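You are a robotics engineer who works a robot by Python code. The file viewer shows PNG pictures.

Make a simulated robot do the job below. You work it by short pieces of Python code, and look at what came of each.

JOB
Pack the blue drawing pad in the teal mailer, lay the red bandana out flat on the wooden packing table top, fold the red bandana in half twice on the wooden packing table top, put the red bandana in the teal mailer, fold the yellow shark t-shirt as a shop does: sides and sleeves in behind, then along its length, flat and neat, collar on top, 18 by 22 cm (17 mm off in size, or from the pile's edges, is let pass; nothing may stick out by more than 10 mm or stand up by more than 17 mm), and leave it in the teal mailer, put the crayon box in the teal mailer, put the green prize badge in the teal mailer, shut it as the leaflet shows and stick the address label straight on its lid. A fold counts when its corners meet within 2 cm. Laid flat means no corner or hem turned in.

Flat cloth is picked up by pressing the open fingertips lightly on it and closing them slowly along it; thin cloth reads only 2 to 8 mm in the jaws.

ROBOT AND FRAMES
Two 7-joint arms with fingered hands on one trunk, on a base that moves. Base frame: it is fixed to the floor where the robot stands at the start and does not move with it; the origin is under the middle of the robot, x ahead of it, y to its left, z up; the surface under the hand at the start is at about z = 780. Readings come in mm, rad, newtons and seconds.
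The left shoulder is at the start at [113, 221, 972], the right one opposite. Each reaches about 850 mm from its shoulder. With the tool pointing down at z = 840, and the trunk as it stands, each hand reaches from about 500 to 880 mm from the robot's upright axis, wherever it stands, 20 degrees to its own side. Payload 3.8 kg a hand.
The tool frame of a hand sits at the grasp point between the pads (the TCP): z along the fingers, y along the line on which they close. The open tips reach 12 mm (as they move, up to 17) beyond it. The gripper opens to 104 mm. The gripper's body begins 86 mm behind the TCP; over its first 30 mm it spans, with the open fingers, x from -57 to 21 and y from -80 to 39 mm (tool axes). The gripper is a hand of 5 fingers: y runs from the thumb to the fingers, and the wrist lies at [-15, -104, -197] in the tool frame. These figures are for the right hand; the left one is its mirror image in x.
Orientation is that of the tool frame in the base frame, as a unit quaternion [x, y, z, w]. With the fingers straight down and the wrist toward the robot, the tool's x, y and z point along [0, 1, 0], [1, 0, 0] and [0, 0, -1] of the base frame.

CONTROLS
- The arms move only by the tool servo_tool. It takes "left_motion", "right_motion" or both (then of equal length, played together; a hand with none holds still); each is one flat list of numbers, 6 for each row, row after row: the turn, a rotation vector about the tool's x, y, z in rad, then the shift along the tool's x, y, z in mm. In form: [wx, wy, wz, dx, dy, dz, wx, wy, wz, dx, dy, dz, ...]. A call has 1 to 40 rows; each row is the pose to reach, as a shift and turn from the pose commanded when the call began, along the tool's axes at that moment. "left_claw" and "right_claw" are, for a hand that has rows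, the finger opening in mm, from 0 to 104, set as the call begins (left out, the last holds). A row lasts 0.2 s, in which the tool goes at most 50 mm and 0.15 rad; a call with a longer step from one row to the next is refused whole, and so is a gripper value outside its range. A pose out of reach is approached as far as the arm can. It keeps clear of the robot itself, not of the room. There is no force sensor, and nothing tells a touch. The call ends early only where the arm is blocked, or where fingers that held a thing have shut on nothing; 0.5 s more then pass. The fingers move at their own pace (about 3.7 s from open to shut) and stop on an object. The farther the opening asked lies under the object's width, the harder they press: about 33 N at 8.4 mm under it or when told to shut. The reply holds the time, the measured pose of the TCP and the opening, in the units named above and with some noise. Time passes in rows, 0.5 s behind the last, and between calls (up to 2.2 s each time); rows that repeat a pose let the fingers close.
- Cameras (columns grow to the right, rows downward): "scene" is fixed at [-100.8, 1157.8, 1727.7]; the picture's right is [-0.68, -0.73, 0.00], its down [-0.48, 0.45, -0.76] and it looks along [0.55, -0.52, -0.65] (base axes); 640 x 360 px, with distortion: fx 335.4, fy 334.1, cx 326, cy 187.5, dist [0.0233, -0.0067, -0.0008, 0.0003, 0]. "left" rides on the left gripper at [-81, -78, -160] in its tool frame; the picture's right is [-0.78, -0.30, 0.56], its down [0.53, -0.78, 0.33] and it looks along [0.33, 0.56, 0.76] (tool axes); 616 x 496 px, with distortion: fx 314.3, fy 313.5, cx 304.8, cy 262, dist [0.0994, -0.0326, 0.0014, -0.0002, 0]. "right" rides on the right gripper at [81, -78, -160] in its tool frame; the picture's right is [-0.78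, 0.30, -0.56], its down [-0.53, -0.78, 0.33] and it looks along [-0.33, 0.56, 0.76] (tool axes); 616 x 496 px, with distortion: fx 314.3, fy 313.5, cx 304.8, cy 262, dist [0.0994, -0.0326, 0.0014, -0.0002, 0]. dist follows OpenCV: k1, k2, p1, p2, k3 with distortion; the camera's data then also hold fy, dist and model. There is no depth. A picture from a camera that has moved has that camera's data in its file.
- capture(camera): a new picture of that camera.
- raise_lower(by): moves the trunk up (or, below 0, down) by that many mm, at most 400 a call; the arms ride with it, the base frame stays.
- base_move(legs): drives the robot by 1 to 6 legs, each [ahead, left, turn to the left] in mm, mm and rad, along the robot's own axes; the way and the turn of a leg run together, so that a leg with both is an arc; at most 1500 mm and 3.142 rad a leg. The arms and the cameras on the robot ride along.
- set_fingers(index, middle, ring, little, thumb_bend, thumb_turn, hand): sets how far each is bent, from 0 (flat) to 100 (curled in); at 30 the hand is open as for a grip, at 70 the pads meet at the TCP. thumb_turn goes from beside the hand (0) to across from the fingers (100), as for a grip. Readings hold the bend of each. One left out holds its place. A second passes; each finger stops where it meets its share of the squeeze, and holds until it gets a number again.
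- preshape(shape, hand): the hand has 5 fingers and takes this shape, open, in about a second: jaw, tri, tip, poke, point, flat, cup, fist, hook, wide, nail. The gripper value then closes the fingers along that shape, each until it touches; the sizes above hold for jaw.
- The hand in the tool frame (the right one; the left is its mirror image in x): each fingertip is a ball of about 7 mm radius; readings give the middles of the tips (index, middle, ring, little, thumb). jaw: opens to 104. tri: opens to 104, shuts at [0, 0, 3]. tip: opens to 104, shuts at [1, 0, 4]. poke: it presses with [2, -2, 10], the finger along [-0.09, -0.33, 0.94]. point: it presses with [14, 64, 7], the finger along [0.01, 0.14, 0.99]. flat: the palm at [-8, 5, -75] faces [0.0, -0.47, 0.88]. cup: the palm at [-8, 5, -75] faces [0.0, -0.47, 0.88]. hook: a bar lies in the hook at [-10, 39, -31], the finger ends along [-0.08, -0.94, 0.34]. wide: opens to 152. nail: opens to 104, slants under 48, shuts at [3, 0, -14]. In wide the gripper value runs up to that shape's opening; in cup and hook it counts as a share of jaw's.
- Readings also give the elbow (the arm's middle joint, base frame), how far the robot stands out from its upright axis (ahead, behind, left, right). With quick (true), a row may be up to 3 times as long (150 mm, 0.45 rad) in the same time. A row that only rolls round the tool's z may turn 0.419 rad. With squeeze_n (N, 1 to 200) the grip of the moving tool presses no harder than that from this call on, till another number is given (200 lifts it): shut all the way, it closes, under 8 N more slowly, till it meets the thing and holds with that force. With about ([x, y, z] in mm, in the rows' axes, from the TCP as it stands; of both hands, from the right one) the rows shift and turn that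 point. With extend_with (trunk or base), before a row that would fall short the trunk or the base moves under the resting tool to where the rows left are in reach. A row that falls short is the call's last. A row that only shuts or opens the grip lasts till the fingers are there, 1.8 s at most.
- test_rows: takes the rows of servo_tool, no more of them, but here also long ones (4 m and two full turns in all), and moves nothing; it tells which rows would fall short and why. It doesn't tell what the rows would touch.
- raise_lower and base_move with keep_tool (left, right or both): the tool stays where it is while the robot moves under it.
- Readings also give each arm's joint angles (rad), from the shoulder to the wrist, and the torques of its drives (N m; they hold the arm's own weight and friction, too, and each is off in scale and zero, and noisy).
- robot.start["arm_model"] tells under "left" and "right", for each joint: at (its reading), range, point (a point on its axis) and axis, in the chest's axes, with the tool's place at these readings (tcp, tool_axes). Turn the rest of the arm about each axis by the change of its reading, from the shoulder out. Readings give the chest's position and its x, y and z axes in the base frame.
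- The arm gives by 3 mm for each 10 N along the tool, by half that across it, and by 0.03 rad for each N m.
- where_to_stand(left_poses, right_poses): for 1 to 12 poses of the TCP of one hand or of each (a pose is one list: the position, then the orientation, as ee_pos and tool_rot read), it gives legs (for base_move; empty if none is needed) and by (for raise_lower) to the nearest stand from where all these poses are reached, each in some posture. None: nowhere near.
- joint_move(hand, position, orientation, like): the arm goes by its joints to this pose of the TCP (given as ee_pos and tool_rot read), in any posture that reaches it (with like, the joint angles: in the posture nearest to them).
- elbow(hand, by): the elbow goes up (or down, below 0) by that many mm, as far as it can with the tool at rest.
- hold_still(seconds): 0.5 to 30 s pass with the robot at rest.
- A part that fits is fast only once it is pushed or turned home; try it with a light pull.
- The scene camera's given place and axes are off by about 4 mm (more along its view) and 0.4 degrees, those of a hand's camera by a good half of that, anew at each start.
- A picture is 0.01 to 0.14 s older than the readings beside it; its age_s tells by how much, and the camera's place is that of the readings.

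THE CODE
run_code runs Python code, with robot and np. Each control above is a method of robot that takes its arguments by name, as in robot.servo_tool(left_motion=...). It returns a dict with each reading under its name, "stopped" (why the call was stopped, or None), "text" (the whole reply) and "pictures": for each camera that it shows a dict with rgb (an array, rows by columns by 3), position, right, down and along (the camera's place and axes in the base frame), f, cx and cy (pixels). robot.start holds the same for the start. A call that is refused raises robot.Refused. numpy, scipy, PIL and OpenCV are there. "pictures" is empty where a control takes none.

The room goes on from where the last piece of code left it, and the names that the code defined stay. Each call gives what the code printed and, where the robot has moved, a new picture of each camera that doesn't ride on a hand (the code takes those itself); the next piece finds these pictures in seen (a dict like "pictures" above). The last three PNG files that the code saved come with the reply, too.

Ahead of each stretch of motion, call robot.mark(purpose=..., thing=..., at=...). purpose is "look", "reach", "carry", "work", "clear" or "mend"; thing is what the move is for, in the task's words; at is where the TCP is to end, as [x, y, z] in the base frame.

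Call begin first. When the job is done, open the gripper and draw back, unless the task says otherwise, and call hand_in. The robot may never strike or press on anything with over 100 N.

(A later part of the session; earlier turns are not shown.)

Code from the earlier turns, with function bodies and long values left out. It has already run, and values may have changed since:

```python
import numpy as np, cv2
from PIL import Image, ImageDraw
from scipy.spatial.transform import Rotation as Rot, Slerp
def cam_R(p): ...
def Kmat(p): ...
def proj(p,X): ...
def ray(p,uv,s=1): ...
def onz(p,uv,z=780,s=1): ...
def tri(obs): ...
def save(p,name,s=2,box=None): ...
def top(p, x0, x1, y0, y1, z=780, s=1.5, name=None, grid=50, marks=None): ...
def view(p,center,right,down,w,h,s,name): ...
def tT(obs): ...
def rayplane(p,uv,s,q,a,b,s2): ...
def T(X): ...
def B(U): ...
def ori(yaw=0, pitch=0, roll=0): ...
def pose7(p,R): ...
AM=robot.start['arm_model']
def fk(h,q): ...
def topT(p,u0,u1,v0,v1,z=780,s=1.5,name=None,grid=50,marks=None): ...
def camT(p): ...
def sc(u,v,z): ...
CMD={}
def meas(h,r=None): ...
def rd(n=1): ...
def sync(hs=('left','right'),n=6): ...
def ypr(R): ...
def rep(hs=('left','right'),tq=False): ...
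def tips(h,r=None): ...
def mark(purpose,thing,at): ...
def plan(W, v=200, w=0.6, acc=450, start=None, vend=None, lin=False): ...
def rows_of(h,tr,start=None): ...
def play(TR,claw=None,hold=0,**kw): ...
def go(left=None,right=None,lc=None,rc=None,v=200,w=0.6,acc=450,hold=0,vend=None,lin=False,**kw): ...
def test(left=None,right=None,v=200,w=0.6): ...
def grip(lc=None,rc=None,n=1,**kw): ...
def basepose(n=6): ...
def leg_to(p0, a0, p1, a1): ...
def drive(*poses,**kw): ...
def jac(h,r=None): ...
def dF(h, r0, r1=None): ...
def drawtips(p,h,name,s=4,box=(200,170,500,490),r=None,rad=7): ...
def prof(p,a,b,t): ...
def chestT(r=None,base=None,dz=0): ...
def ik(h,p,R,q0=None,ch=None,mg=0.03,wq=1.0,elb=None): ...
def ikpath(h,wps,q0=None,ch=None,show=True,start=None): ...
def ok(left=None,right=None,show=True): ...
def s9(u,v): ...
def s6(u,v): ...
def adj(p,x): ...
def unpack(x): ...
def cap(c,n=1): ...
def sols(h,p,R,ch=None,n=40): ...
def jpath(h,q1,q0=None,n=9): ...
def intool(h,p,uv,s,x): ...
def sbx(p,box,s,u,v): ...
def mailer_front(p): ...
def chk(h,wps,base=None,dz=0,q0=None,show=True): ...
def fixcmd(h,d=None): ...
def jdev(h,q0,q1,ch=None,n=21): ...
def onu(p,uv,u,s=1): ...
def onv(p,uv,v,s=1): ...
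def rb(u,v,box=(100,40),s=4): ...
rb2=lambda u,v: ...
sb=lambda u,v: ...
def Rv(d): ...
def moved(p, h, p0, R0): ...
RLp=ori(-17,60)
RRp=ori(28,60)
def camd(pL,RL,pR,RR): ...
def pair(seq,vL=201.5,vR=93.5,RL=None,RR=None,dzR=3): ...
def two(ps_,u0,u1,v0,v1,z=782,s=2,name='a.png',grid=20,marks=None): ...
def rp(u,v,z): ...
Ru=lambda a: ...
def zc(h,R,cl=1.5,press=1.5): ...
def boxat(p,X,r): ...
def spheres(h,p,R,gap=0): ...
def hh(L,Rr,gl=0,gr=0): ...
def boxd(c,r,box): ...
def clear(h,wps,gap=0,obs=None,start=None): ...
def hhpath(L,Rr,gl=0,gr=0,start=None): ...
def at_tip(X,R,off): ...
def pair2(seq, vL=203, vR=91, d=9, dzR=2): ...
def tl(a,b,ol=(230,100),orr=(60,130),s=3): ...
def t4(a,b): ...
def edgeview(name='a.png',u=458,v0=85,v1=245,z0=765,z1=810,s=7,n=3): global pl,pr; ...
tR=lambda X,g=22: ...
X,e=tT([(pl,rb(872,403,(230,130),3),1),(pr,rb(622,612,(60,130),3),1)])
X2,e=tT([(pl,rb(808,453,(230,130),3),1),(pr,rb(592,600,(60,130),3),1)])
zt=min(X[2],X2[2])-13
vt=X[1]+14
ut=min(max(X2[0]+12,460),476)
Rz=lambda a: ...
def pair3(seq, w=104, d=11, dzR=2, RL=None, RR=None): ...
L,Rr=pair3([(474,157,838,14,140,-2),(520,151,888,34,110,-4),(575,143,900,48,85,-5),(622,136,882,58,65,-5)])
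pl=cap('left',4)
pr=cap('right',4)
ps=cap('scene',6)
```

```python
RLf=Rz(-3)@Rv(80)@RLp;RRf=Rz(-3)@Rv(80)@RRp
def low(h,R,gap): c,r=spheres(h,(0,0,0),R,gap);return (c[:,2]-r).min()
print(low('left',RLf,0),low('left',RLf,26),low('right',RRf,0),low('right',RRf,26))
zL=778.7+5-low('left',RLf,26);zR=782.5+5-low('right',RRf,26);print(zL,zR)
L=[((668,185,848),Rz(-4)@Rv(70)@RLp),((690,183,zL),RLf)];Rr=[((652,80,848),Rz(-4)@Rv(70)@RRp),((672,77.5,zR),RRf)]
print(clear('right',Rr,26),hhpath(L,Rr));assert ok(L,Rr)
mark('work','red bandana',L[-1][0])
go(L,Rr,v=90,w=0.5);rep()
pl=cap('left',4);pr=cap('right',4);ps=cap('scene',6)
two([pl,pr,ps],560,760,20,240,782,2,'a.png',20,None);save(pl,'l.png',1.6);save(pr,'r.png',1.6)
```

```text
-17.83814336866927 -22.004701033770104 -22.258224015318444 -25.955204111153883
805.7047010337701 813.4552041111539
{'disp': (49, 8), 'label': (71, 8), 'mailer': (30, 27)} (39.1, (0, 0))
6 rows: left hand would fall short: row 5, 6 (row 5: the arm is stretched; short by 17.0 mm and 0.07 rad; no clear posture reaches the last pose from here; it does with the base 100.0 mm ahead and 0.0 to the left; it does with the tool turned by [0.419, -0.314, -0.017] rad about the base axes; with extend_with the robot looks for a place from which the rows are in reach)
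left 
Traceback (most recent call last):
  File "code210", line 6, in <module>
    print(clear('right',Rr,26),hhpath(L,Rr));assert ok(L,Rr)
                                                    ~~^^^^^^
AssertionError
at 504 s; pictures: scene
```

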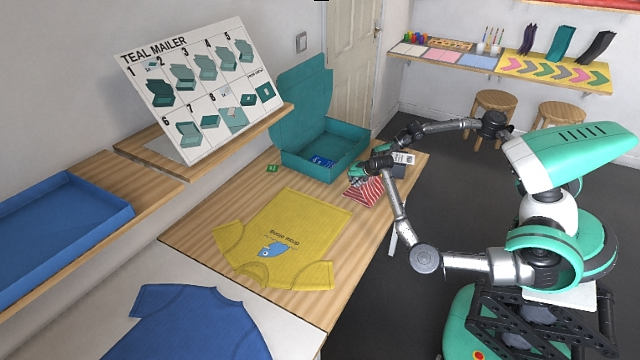

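```python
rep(tq=True);print(np.round(AM['left']['range'],2).tolist())
for a in (77,74,71,68):
    RLf=Rz(-3)@Rv(a)@RLp
    L=[((668,185,848),Rz(-4)@Rv(min(a,66))@RLp),((689,183,804),RLf)]
    print(a,ok(L,Rr,show=False),end=' ');chk('left',L)
```

```text
t=497.6 stop=None base [-88.  151.2] 0.1 chest z 986.5
  left [628.5 187.8 887.8] err [-0.4  0.2  0.8] ypr [-14.4   3.3 -14.5] dR 0.3 gap 0.0 elbow [302.5 451.5 911. ]
     q [1.65, 0.35, -0.8, 1.34, 0.94, -1.39, 0.56] tq [17.57, -0.3, 5.54, 3.63, -0.33, 0.93, 0.05] bend [67.0, 71.0, 72.0, 72.0, 70.0, 100.0]
  right [614.6  84.6 878.9] err [-0.5  0.2 -0.1] ypr [10.7  5.3 23.4] dR 0.1 gap 0.0 elbow [ 260.7 -238.5 1029. ]
     q [2.2, 0.71, -1.72, 1.52, 1.56, -0.8, 0.85] tq [15.84, 0.09, 8.49, -0.39, -0.23, 0.91, 0.08] bend [70.0, 71.0, 72.0, 72.0, 70.0, 100.0]
[[-1.15, 2.97], [-0.4, 2.57], [-2.57, 2.57], [0.03, 2.51], [-2.86, 2.86], [-2.01, 2.01], [-3.0, 3.0]]
77 False left None [0.0, 11.9] [1.93, -0.09, -0.85, 0.19, 1.09, -1.27, 0.15] [315.7 322.4 988.9]
74 False left None [0.0, 3.3] [1.92, -0.1, -0.74, 0.19, 0.98, -1.24, 0.13] [315.6 322.1 988.2]
71 True left None [0.0, 0.0] [1.82, 0.01, -0.82, 0.48, 1.0, -1.26, 0.25] [319.3 353.8 956.2]
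68 True left None [0.0, 0.0] [1.75, 0.08, -0.83, 0.66, 0.98, -1.25, 0.31] [318.2 374.2 936.8]
at 508 s; pictures: scene
```

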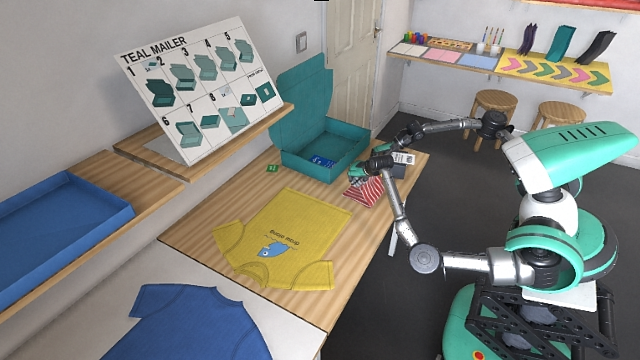

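```python
RLf=Rz(-3)@Rv(71)@RLp;RRf=Rz(-3)@Rv(77)@RRp
zL=778.7+5-low('left',RLf,26);zR=782.5+5-low('right',RRf,26)
L=[((667,185,846),Rz(-4)@Rv(65)@RLp),((687,183,zL),RLf)];Rr=[((651,80,848),Rz(-4)@Rv(68)@RRp),((671,77.5,zR),RRf)]
assert ok(L,Rr)
mark('work','red bandana',L[-1][0])
go(L,Rr,v=90,w=0.5);rep()
pl=cap('left',3);pr=cap('right',3);ps=cap('scene',4)
two([pl,pr,ps],560,760,20,240,782,2,'a.png',20,None);save(pl,'l.png',1.6);save(pr,'r.png',1.6)
```

```text
t=513.3 stop=None base [-88.  151.2] 0.1 chest z 986.5
  left [686.6 183.5 803.2] err [-0.4  0.5  1. ] ypr [ -9.1  -9.9 -16.2] dR 0.5 gap 0.0 elbow [319.1 362.1 948.1]
  right [670.7  77.4 813.5] err [-0.3 -0.1  1.2] ypr [  3.8 -15.5  27.2] dR 0.1 gap 0.0 elbow [ 314.1 -130.8  986.2]
at 516 s; pictures: scene, a.png, l.png, r.png
```

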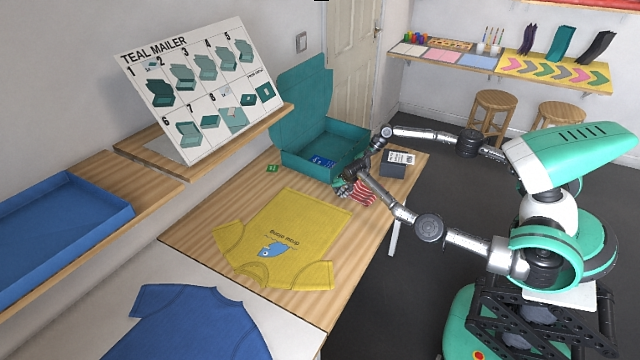

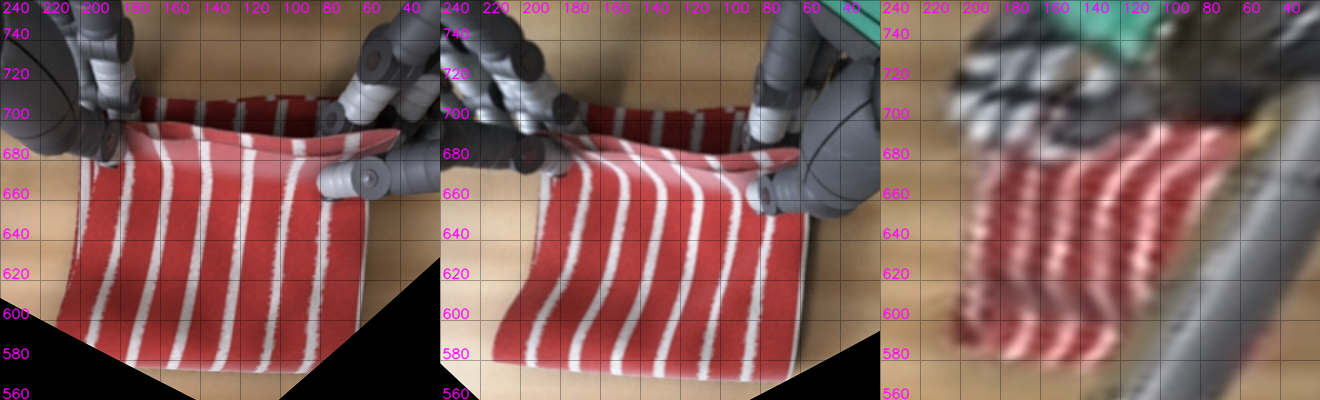

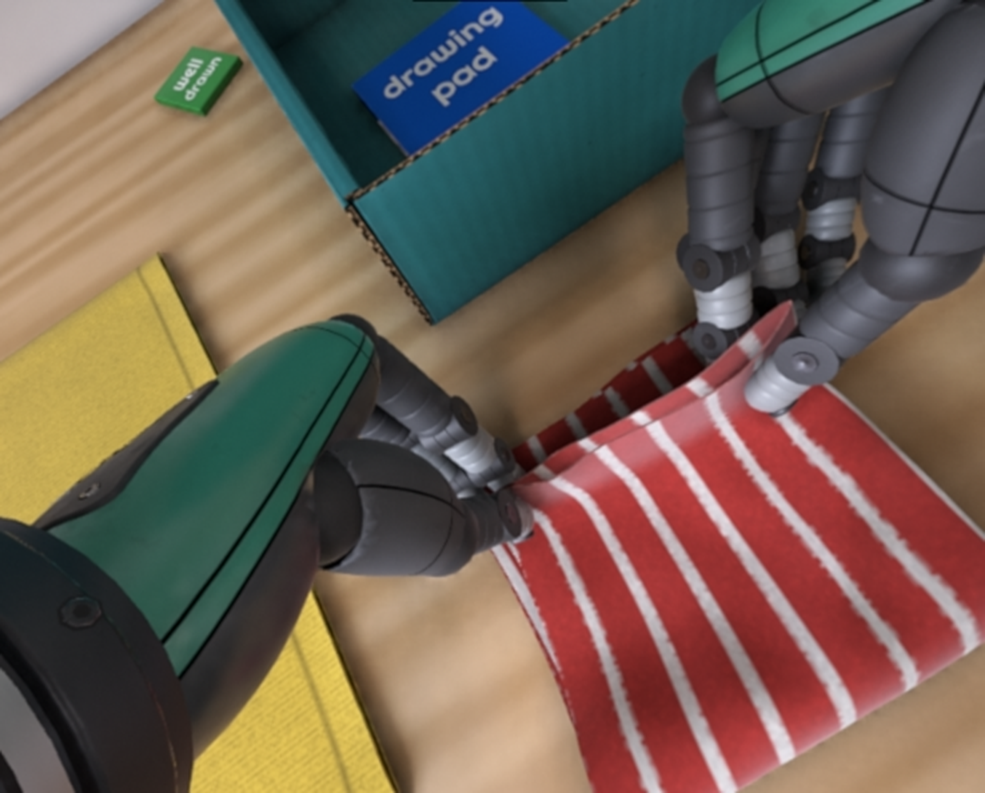

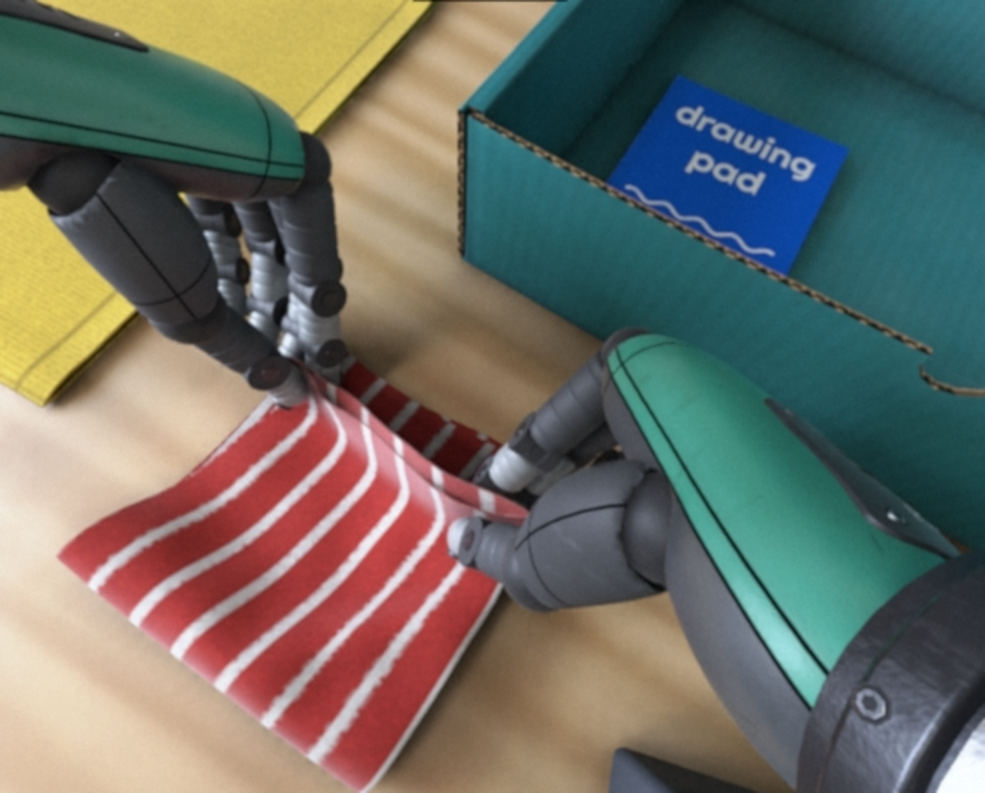

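```python
L=[((691,186,zL-1),RLf)];Rr=[((676,80,zR-1),RRf)];assert ok(L,Rr)
go(L,Rr,v=30)
mark('clear','red bandana',(600,215,890))
grip(lc=26,rc=26,n=1)
L=[((694,188,845),Rz(-3)@Rv(64)@RLp),((660,200,890),ori(-18,8)),((590,210,890),ori(-22,16))];Rr=[((679,78,853),Rz(-3)@Rv(68)@RRp),((650,70,895),ori(16,6)),((585,62,893),ori(20,16))]
print(clear('right',Rr,26));assert ok(L,Rr)
go(L,Rr,v=150,w=0.6);rep()
pl=cap('left',4);pr=cap('right',4);ps=cap('scene',4)
two([pl,pr],550,750,30,230,782,3,'a.png',20,None);save(pl,'l.png',1.6);save(pr,'r.png',1.6)
```

```text
{'disp': (53, 8), 'label': (74, 8), 'mailer': (35, 27)}
t=523.2 stop=None base [-88.  151.2] 0.1 chest z 987.0
  left [589.1 209.9 890.3] err [-0.9 -0.1  0.3] ypr [-22.   16.3   0.3] dR 0.4 gap 28.6 elbow [272.9 510.1 893.1]
  right [584.4  61.9 893.9] err [-0.6 -0.1  0.9] ypr [20.1 16.2  0.1] dR 0.2 gap 26.2 elbow [ 235.  -259.9 1056.8]
at 523 s; pictures: scene, a.png, l.png, r.png
```

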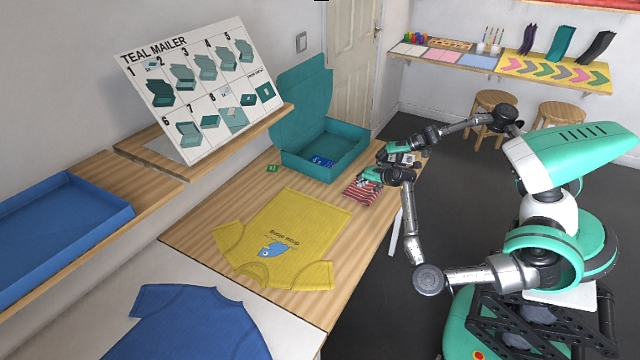

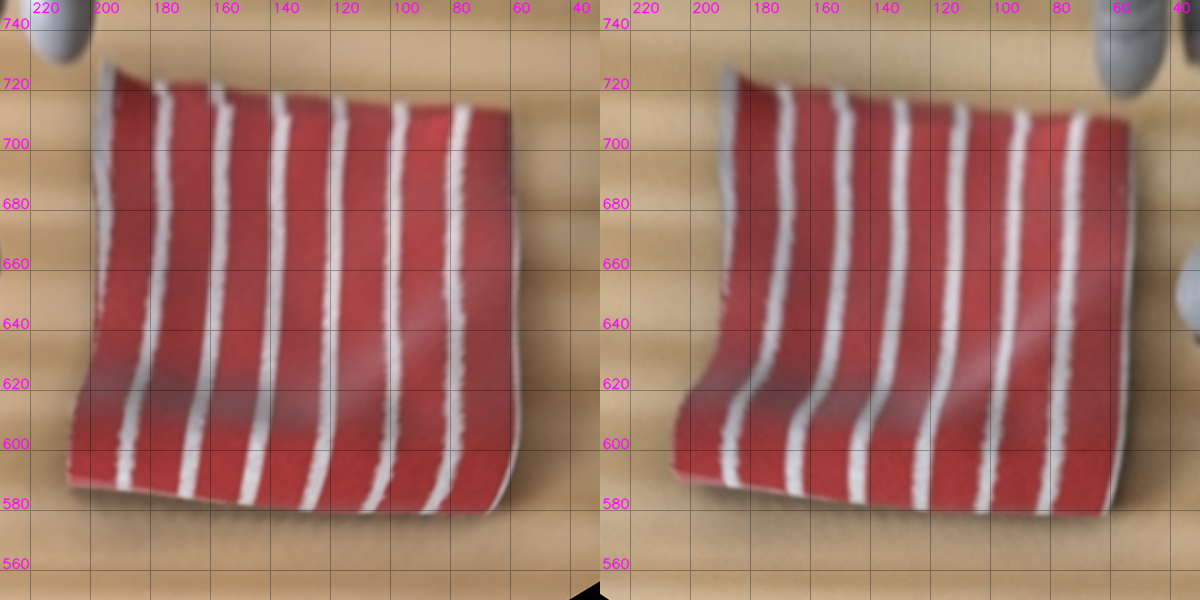

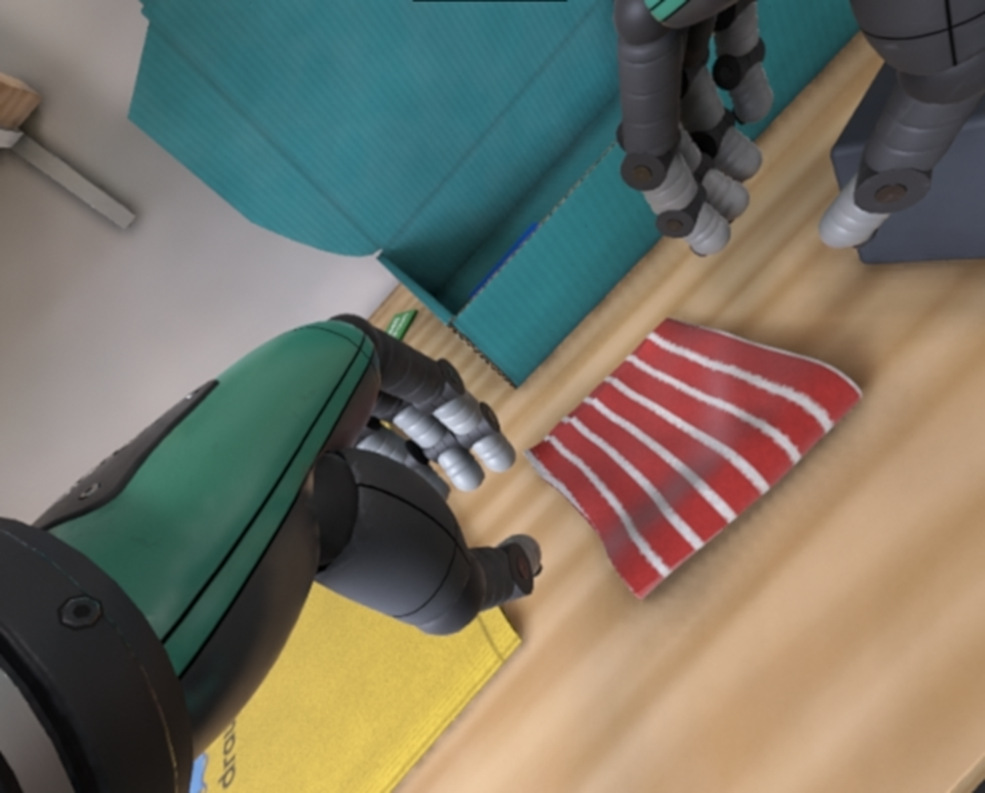

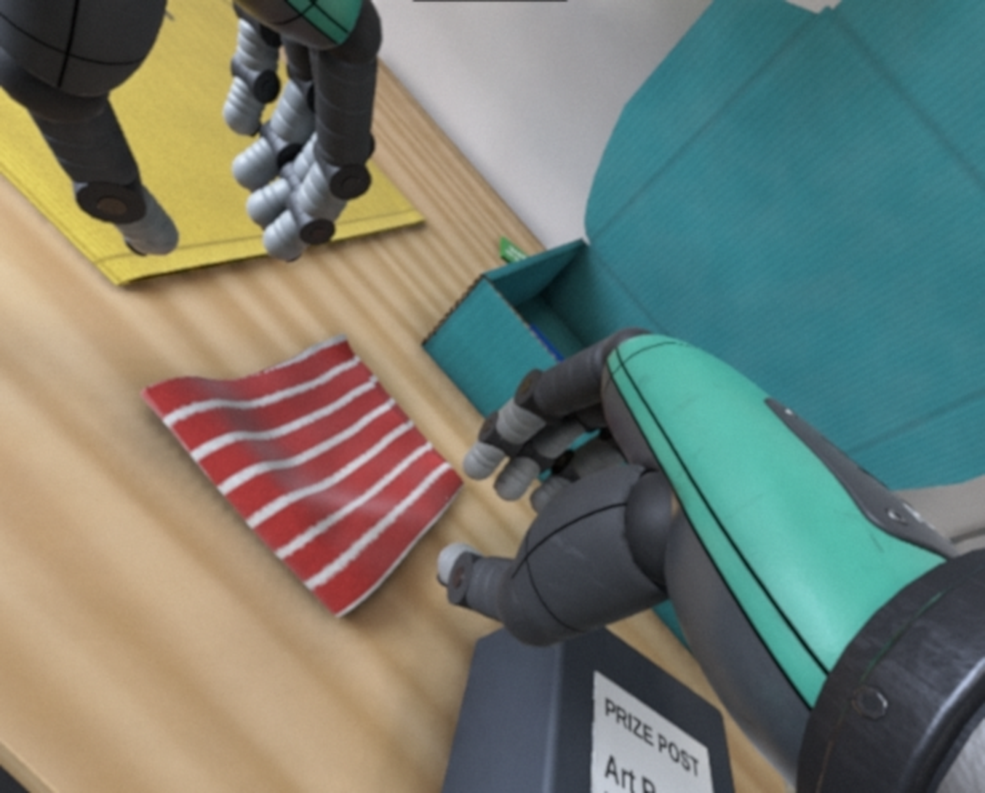

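```python
save(pl,'b.png',8,boxat(pl,(715,190,785),45))
RD=ori(6,26);RP=ori(0,60)
p0=at_tip((624,128,792.5),RD,(0,-22,3));p1=p0+[-141,2,0]
L=[((540,290,915),ori(-18,20)),((450,390,930),ori(-5,25))];Rr=[(p0+[-12,-22,55],ori(10,22)),(p0+[0,0,10],RD)]
print(hhpath(L,Rr,28,30),clear('right',Rr+[(p1,RD)],30),ok(L,Rr))
seq=[(p0,RD),(p1,RD),(p1+[-8,0,32],ori(4,32)),((425,135,815),ori(2,50)),((415,135,772),RP),((470,135,770),RP),((462,135,790),RP)]
a=chk('right',Rr+seq);print(ok(None,Rr+seq) )
```

```text
(30.3, (0, 0)) {'disp': (67, 24), 'label': (82, 24), 'mailer': (114, 21)} True
right None [0.0, 0.0, 0.0, 0.0, 0.0, 0.0, 0.0, 0.0, 0.0] [1.72, 0.51, -1.98, 2.21, -0.53, -1.83, 1.83] [ 286.1 -189.   901.8]
True
at 523 s; pictures: scene, b.png
```

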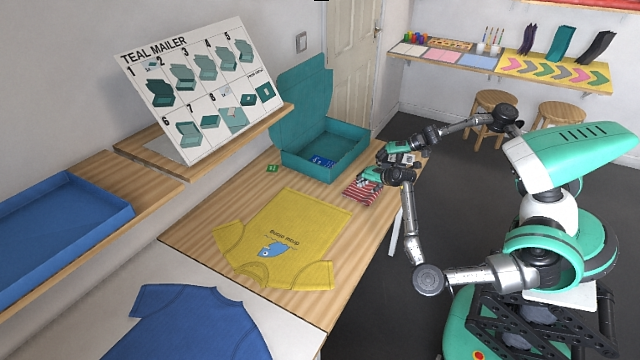

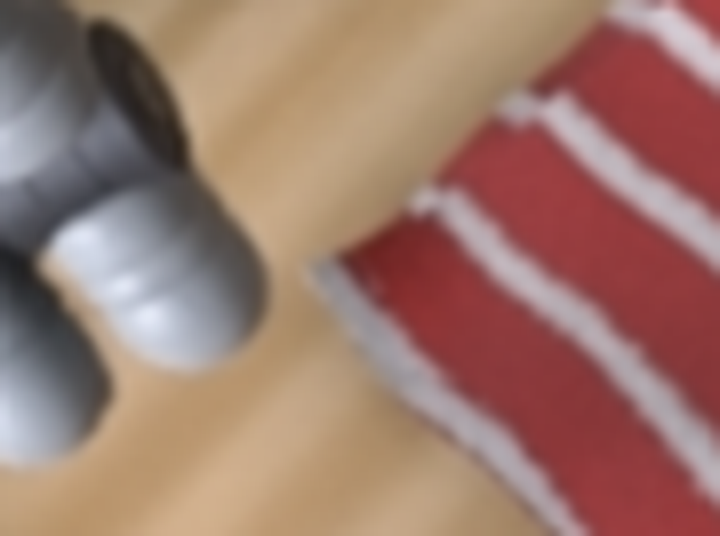

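```python
RD=ori(6,18)
p0=at_tip((626,128,789.5),RD,(0,-22,3));p1=p0+[-143,2,0]
mark('reach','red bandana',p0)
Rr=[(p0+[-12,-22,55],ori(10,18)),(p0+[0,0,10],RD)]
assert ok(L,Rr)
go(L,Rr,rc=30,v=150);e0=meas('right')[0][2]-CMD['right'][0][2]
go(None,[(p0,RD)],v=25);e=meas('right')[0][2]-CMD['right'][0][2]-e0;print(e)
dz=e-1.6 if e<1.6 else 0
mark('carry','red bandana',p1)
go(None,[(p0+[-3,0,dz],RD),(p1+[0,0,dz],RD)],v=90,lin=True);rep()
Rr=[(p1+[-6,0,34],ori(4,28)),((425,132,822),ori(2,50)),((408,133,778),RP)]
assert ok(None,Rr);mark('reach','red bandana',Rr[-1][0])
go(None,Rr,rc=56,v=120);rep(['right'])
pr=cap('right',3);ps=cap('scene',6);save(pr,'r.png',1.6);topT(ps,400,640,20,260,782,3,'s.png',20)
```

```text
2.800000000000068
t=528.9 stop=None base [-88.  151.3] 0.1 chest z 986.8
  left [448.8 390.4 930.3] err [-1.2  0.4  0.3] ypr [-5.2 25.2 -0. ] dR 0.3 gap 28.6 elbow [ 68.8 662.5 968.9]
  right [503.2 131.8 802.6] err [ 0.3 -0.2  3.4] ypr [ 5.9 18.   0.2] dR 0.3 gap 33.2 elbow [ 275.  -210.5 1043.9]
t=531.4 stop=None base [-88.  151.2] 0.1 chest z 986.3
  right [407.7 132.6 779.2] err [-0.3 -0.4  1.2] ypr [ 0.1 60.3  0.1] dR 0.3 gap 55.9 elbow [ 289.3 -175.3  892.9]
at 532 s; pictures: scene, r.png, s.png
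```

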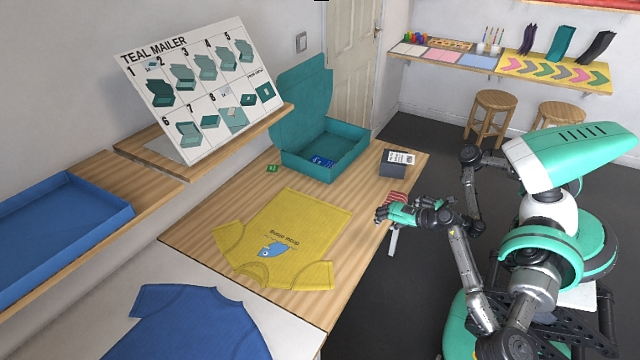

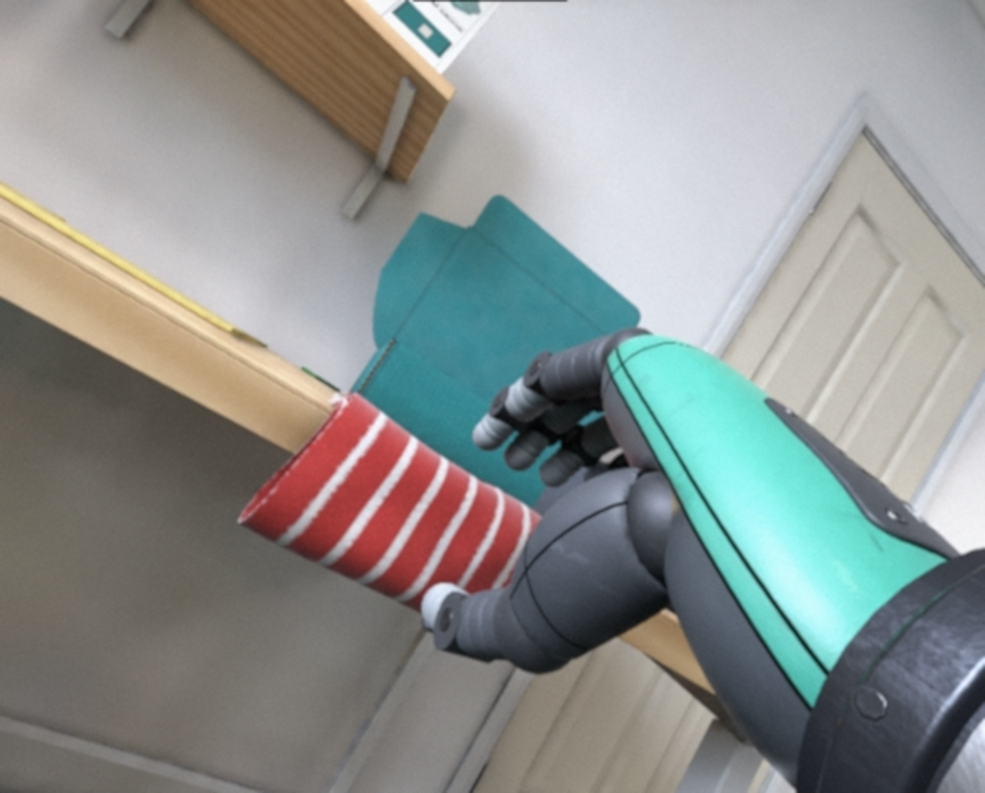

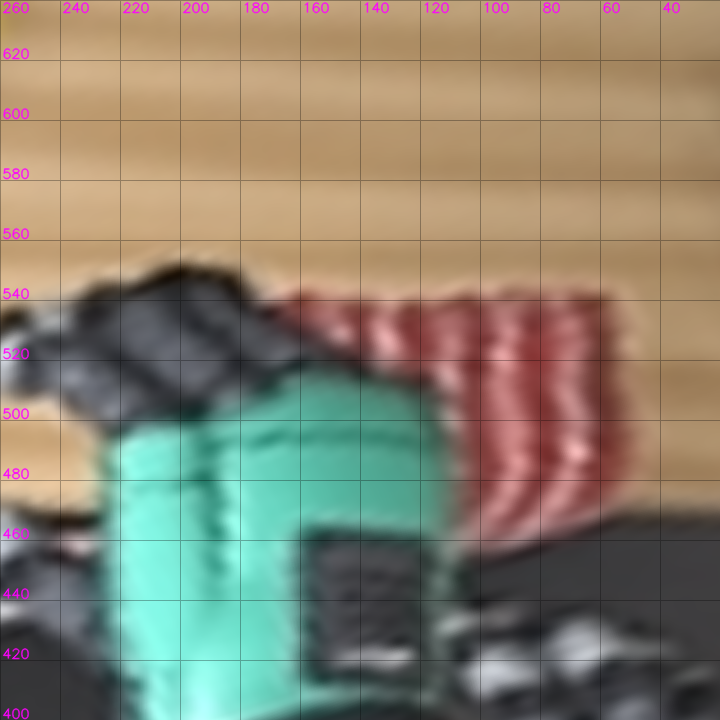

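```python
for v in (188,195,202): print(v,onv(pr,(238,520),v,1.6),onv(pr,(352,394),v,1.6))
for i,q in enumerate([(280,543),(322,563),(361,581),(400,600)]): print(i,onv(pr,q,195-17.4-19.7*i,1.6))
for u in (440,450): print([np.round(onu(pr,q,u,1.6),0) for q in [(238,520),(280,543),(322,563),(361,581),(400,600)]])
print(tips('right'));save(ps,'s.png',10,(370,180,440,240))
```

```text
188 [646.9 188.  666. ] [487.2 188.  788.9]
195 [533.1 195.  699.7] [417.3 195.  788.8]
202 [419.3 202.  733.4] [347.5 202.  788.8]
0 [479.3 177.6 714.4]
1 [471.9 157.9 716.6]
2 [469.5 138.2 717.7]
3 [464.3 118.5 719.3]
[array([440., 201., 727.]), array([440., 183., 726.]), array([440., 165., 726.]), array([440., 148., 727.]), array([440., 129., 727.])]
[array([450., 200., 724.]), array([450., 182., 723.]), array([450., 163., 723.]), array([450., 144., 724.]), array([450., 124., 724.])]
[[428.2 138.  806.9]
 [428.2 121.3 807.3]
 [424.4 104.7 809.9]
 [415.3  88.9 817.2]
 [392.8 132.  746.8]]
at 532 s; pictures: s.png
```

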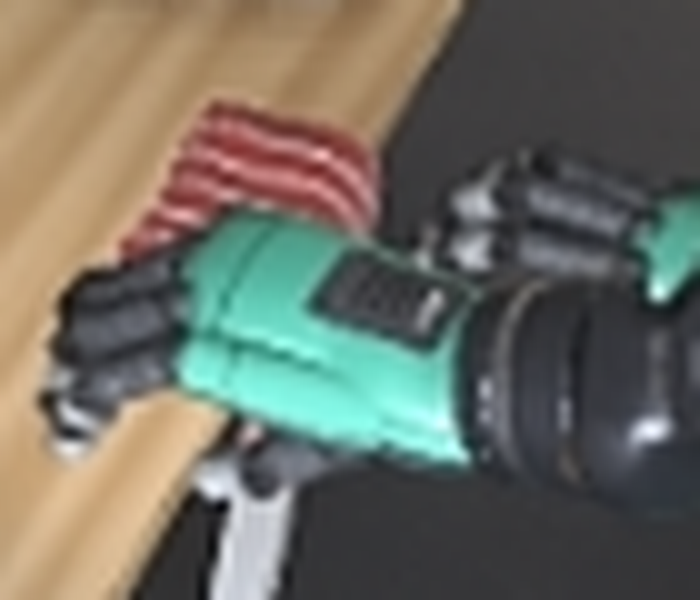

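```python
fR=lambda X:at_tip(X,RP,(0,53,3.5))
mark('mend','red bandana',fR((520,133,788)))
Rr=[(fR((445,133,806)),RP),(fR((492,133,800)),RP)]
assert ok(None,Rr+[(fR((520,133,788)),RP)])
grip(rc=92,n=1)
go(None,Rr,v=70);e0=meas('right')[0][2]-CMD['right'][0][2];print(tips('right'))
go(None,[(fR((492,133,788)),RP)],v=25);e=meas('right')[0][2]-CMD['right'][0][2]-e0;print(e,tips('right')[:,2])
dz=min(e-1.6,0)
go(None,[(fR((494,133,788+dz)),RP),(fR((520,133,788+dz)),RP)],v=45,lin=True);rep(['right'])
pr=cap('right',2);ps=cap('scene',3);save(pr,'r.png',1.6);topT(ps,400,640,20,260,782,3,'s.png',20)
```

```text
[[493.3 138.6 800.5]
 [493.  121.4 801. ]
 [489.1 104.4 803.5]
 [475.3  90.7 808.2]
 [438.6 133.6 708.8]]
0.20000000000004547 [789.4 789.9 791.7 796.4 697. ]
t=536.7 stop=None base [-88.  151.2] 0.1 chest z 987.0
  right [490.1 132.5 744.1] err [-0.4 -0.5  1.6] ypr [-0.1 60.3 -0.1] dR 0.3 gap 91.3 elbow [ 268.9 -192.9  860.1]
at 537 s; pictures: scene, r.png, s.png
```

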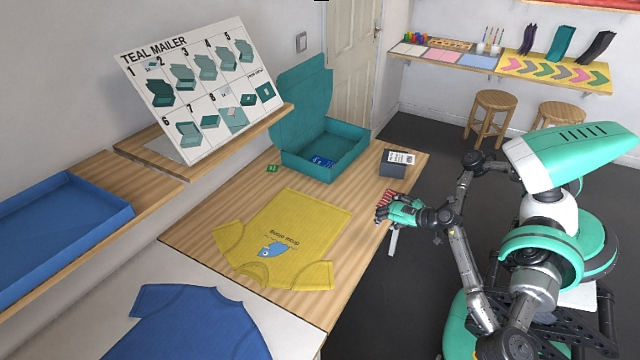

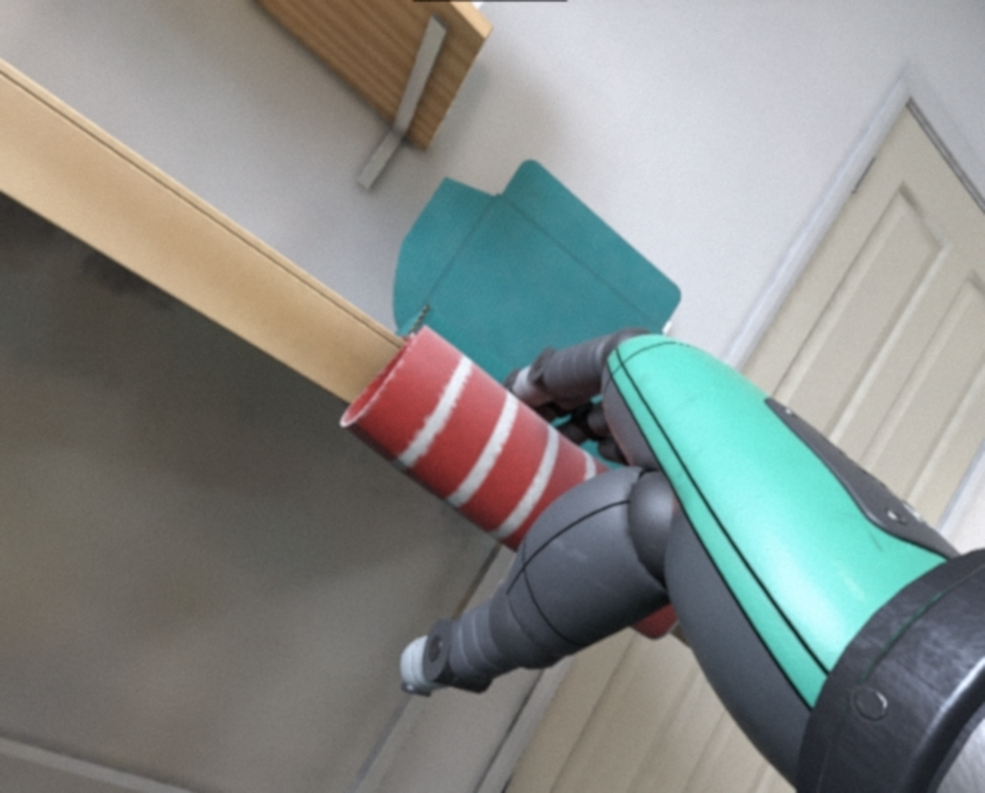

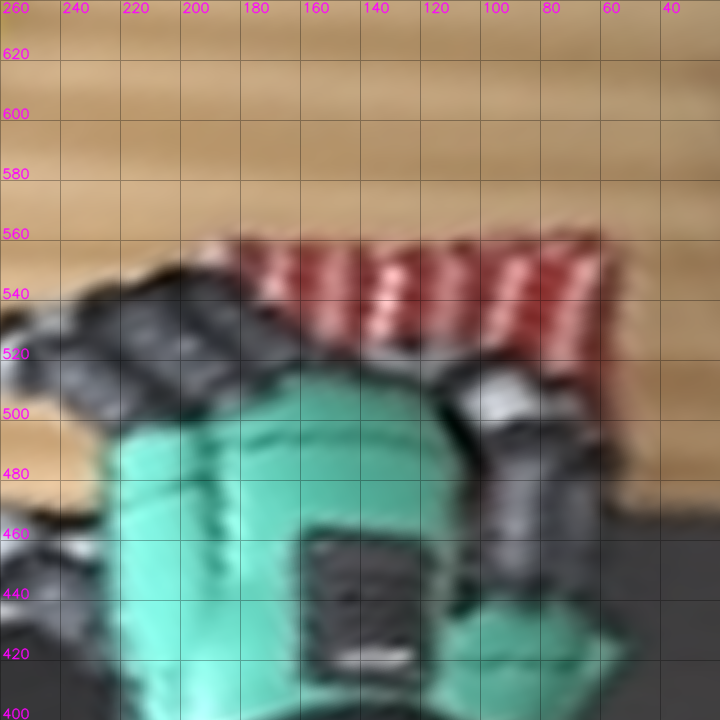

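```python
for u in (440,450,460): print([np.round(onu(pr,q,u,1.6),0) for q in [(341,424),(400,465),(450,504),(498,538)]])
mark('reach','red bandana',(461,134,789))
tP=lambda X,g:at_tip(X,RP,(0,-g,3))
go(None,[(tP((468,134,708),53),RP),(tP((466,134,735),53),RP)],v=50);print(tips('right')[4])
pr=cap('right',1);save(pr,'r.png',1.6)
```

```text
[array([440., 199., 747.]), array([440., 181., 745.]), array([440., 164., 743.]), array([440., 147., 742.])]
[array([450., 198., 746.]), array([450., 179., 745.]), array([450., 161., 743.]), array([450., 142., 741.])]
[array([460., 197., 745.]), array([460., 176., 744.]), array([460., 157., 742.]), array([460., 137., 740.])]
[465.2 134.4 736.1]
at 539 s; pictures: scene, r.png
```

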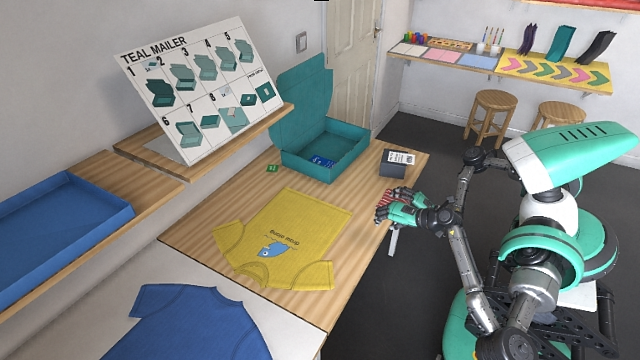

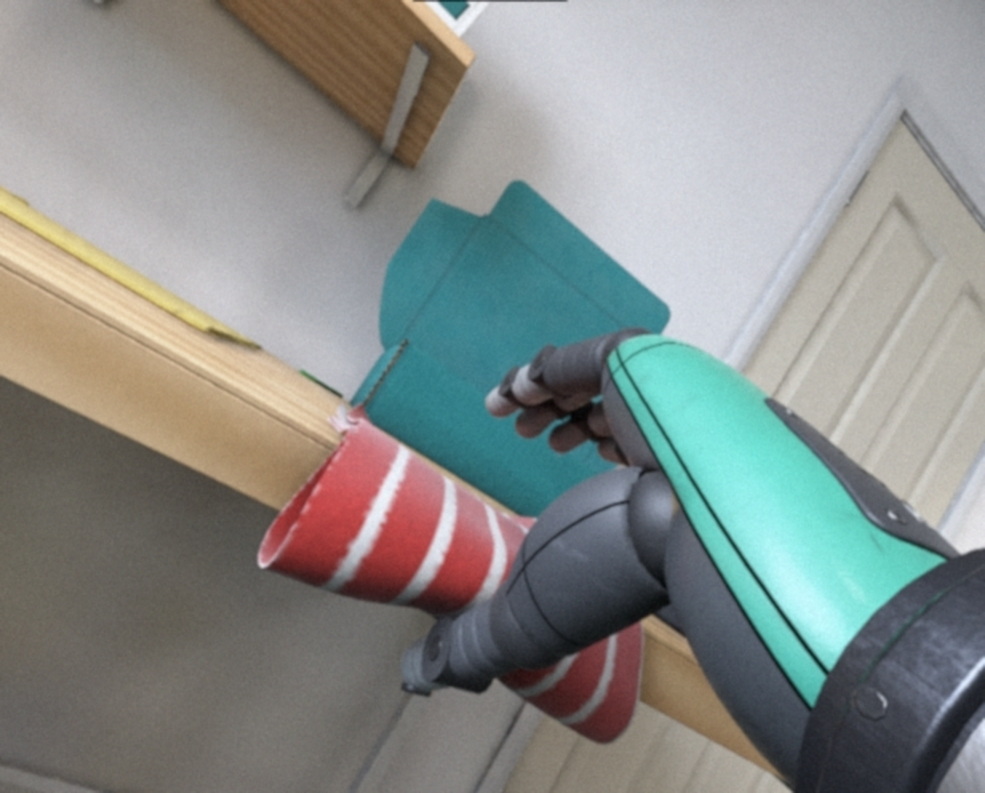

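```python
p=CMD['right'][0];n=17
tr=[(np.array([p[0]-4-(p[0]-4-459)*min(1,(i+1)/15),134,p[2]+(791-p[2])*min(1,(i+1)/15)]),RP) for i in range(n)]
play({'right':tr},{'right':0},squeeze_n=20);rep(['right']);print(tips('right'))
pr=cap('right',2);ps=cap('scene',3);save(pr,'r.png',1.6);topT(ps,400,640,20,260,782,3,'s.png',20)
```

```text
t=542.7 stop=None base [-88.  151.2] 0.1 chest z 986.8
  right [458.9 134.2 792.2] err [-0.1  0.2  1.2] ypr [-0.1 60.1 -0.1] dR 0.1 gap 0.0 elbow [ 272.  -200.3  873.9]
[[463.1 138.5 791.6]
 [464.  123.  791.8]
 [459.  105.8 791.6]
 [449.9  90.5 800.2]
 [457.1 134.3 779.2]]
at 543 s; pictures: scene, r.png, s.png
```

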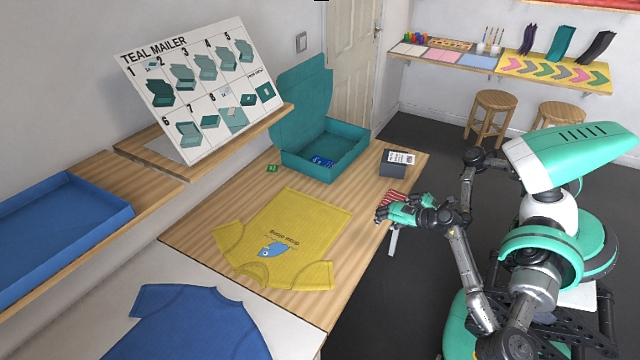

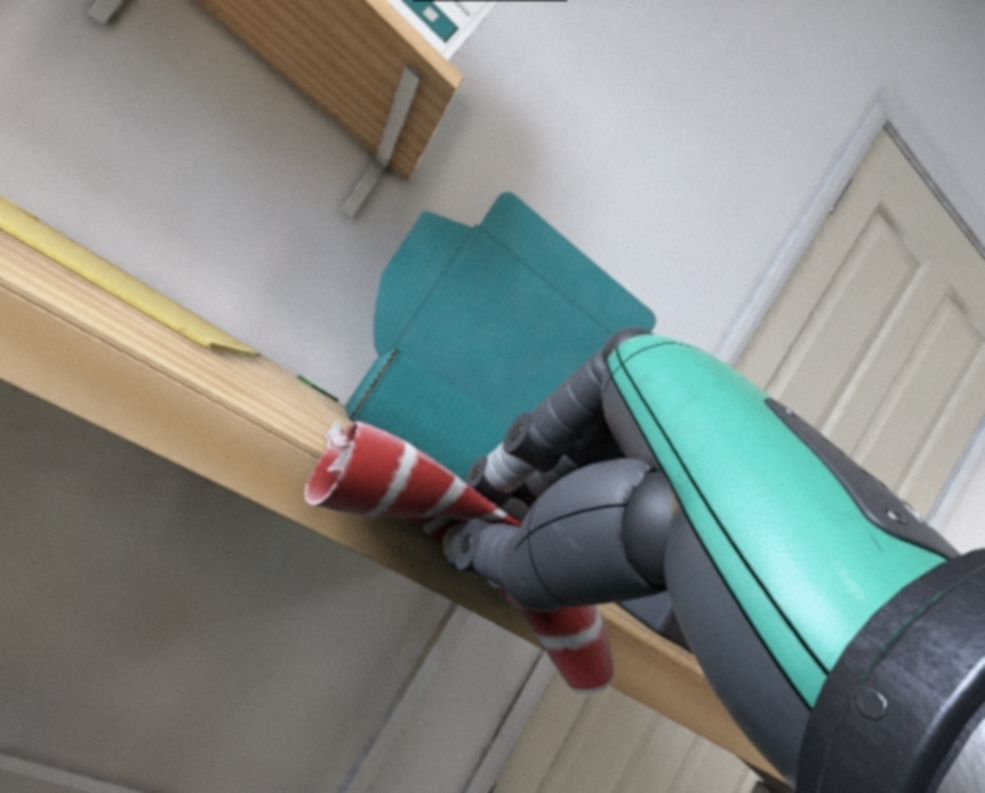

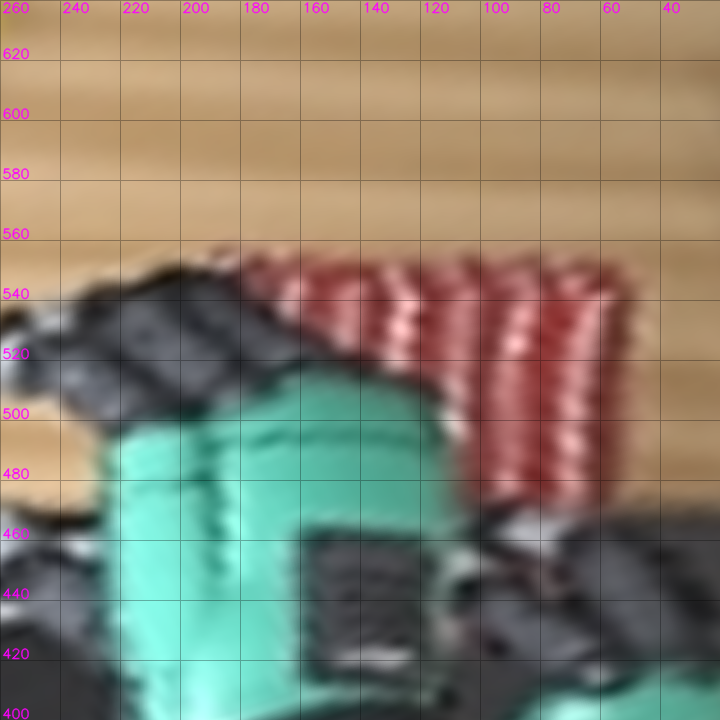

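```python
mark('carry','red bandana',(880,64,815))
Rr=[((468,132,835),ori(0,56)),((520,100,935),ori(-2,46)),((590,66,990),ori(-3,42))]
assert ok(None,Rr)
go(None,Rr,v=170)
drive((195,150,0));rep()
pr=cap('right',3);pl=cap('left',3);ps=cap('scene',4);save(pr,'r.png',1.6);save(pl,'l.png',1.6)
two([pl,pr],740,1100,-240,200,867,1.4,'a.png',20,None)
```

```text
t=548.8 stop=None base [195.7 152.5] 0.1 chest z 985.8
  left [731.  388.8 930.9] err [0. 0. 0.] ypr [-5.2 25.2 -0. ] dR 0.0 gap 28.6 elbow [351.3 660.4 968.1]
  right [870.8  64.1 991.8] err [0. 0. 0.] ypr [-2.9 42.1  0.2] dR 0.0 gap 0.0 elbow [ 551.7 -238.1  978. ]
at 550 s; pictures: scene, l.png, t_.png, a.png
```

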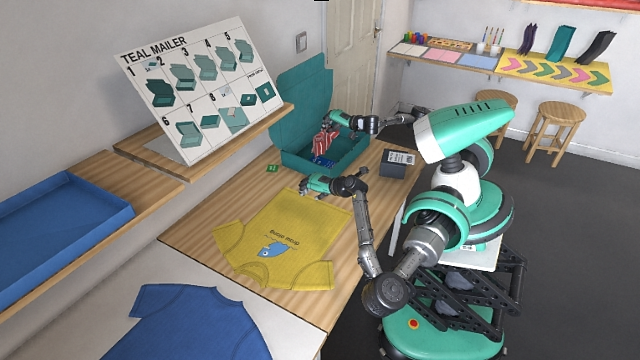

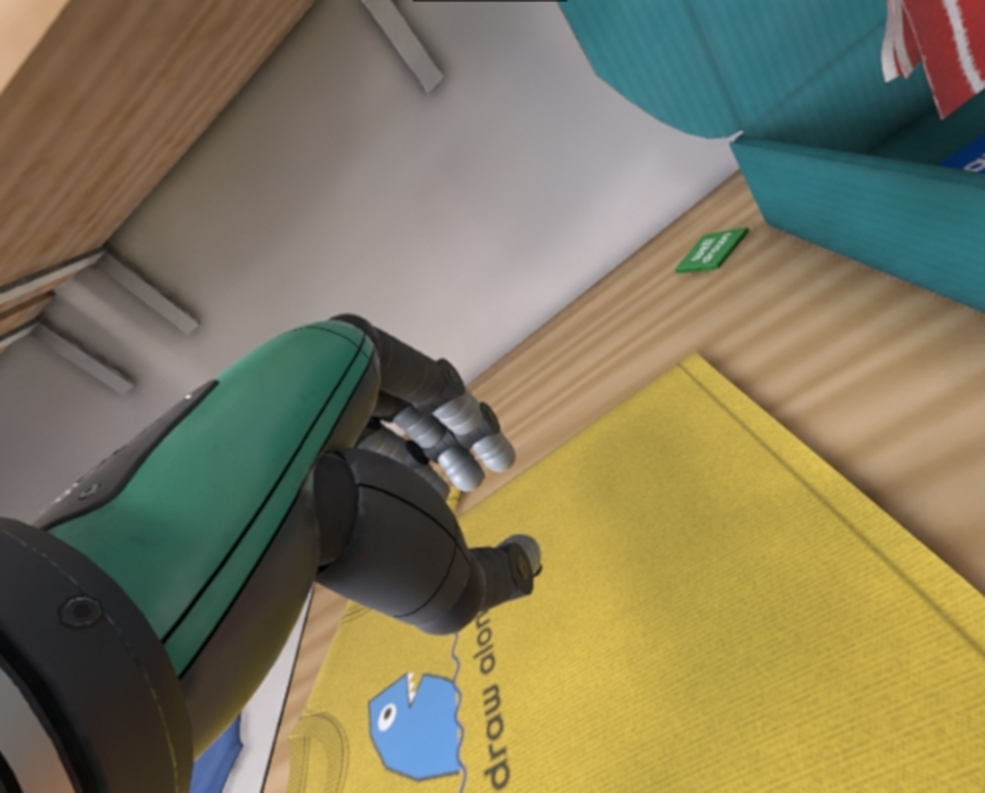

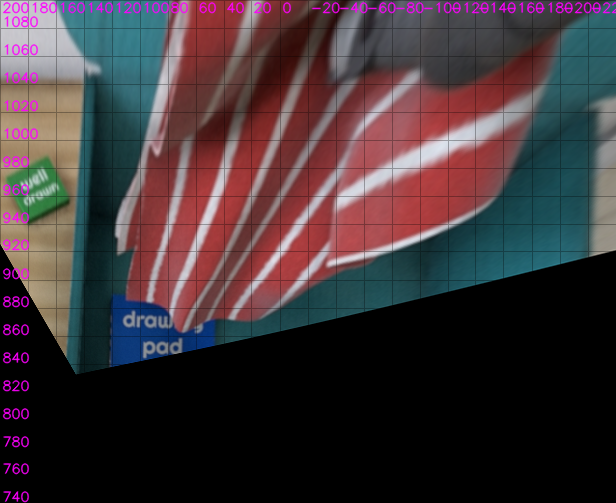

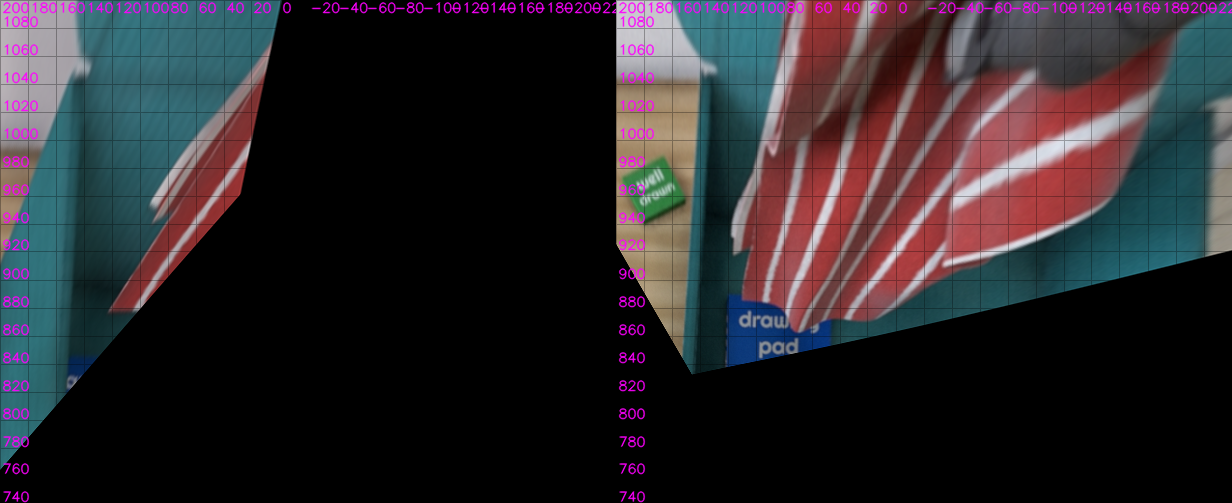

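```python
def topT(p,u0,u1,v0,v1,z=780,s=1.5,name=None,grid=50,marks=None): return top(camT(p),u0,u1,v0,v1,z,s,name,grid,marks)
def gridim(p,u0,u1,v0,v1,z,s,grid,marks=None):
    o=top(camT(p),u0,u1,v0,v1,z,s,None).copy();H,W=o.shape[:2];g=o.copy();lab=grid*max(1,int(np.ceil(34/(grid*s))))
    us=range(int(np.ceil(u0/grid)*grid),int(u1)+1,grid);vs=range(int(np.ceil(v0/grid)*grid),int(v1)+1,grid)
    for x in us: cv2.line(g,(0,int((u1-x)*s)),(W,int((u1-x)*s)),(0,0,0),1)
    for y in vs: cv2.line(g,(int((v1-y)*s),0),(int((v1-y)*s),H),(0,0,0),1)
    o=cv2.addWeighted(o,.75,g,.25,0)
    for x in us:
        if x%lab==0: cv2.putText(o,str(x),(2,int((u1-x)*s)-2),0,.42,(255,0,255),1,cv2.LINE_AA)
    for y in vs:
        if y%lab==0: cv2.putText(o,str(y),(int((v1-y)*s)+2,12),0,.42,(255,0,255),1,cv2.LINE_AA)
    for m in (marks or []): cv2.drawMarker(o,(int((v1-m[1])*s),int((u1-m[0])*s)),(0,255,0),cv2.MARKER_CROSS,12,1)
    return o
def two(ps_,u0,u1,v0,v1,z=782,s=2,name='a.png',grid=20,marks=None):
    Image.fromarray(np.hstack([gridim(p,u0,u1,v0,v1,z,s,grid,marks) for p in ps_])).save(name)
pr=cap('right',3);ps=cap('scene',8);save(pr,'r.png',1.6);save(ps,'s.png',9,(275,105,375,190))
```

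```text
at 550 s; pictures: r.png, s.png
```

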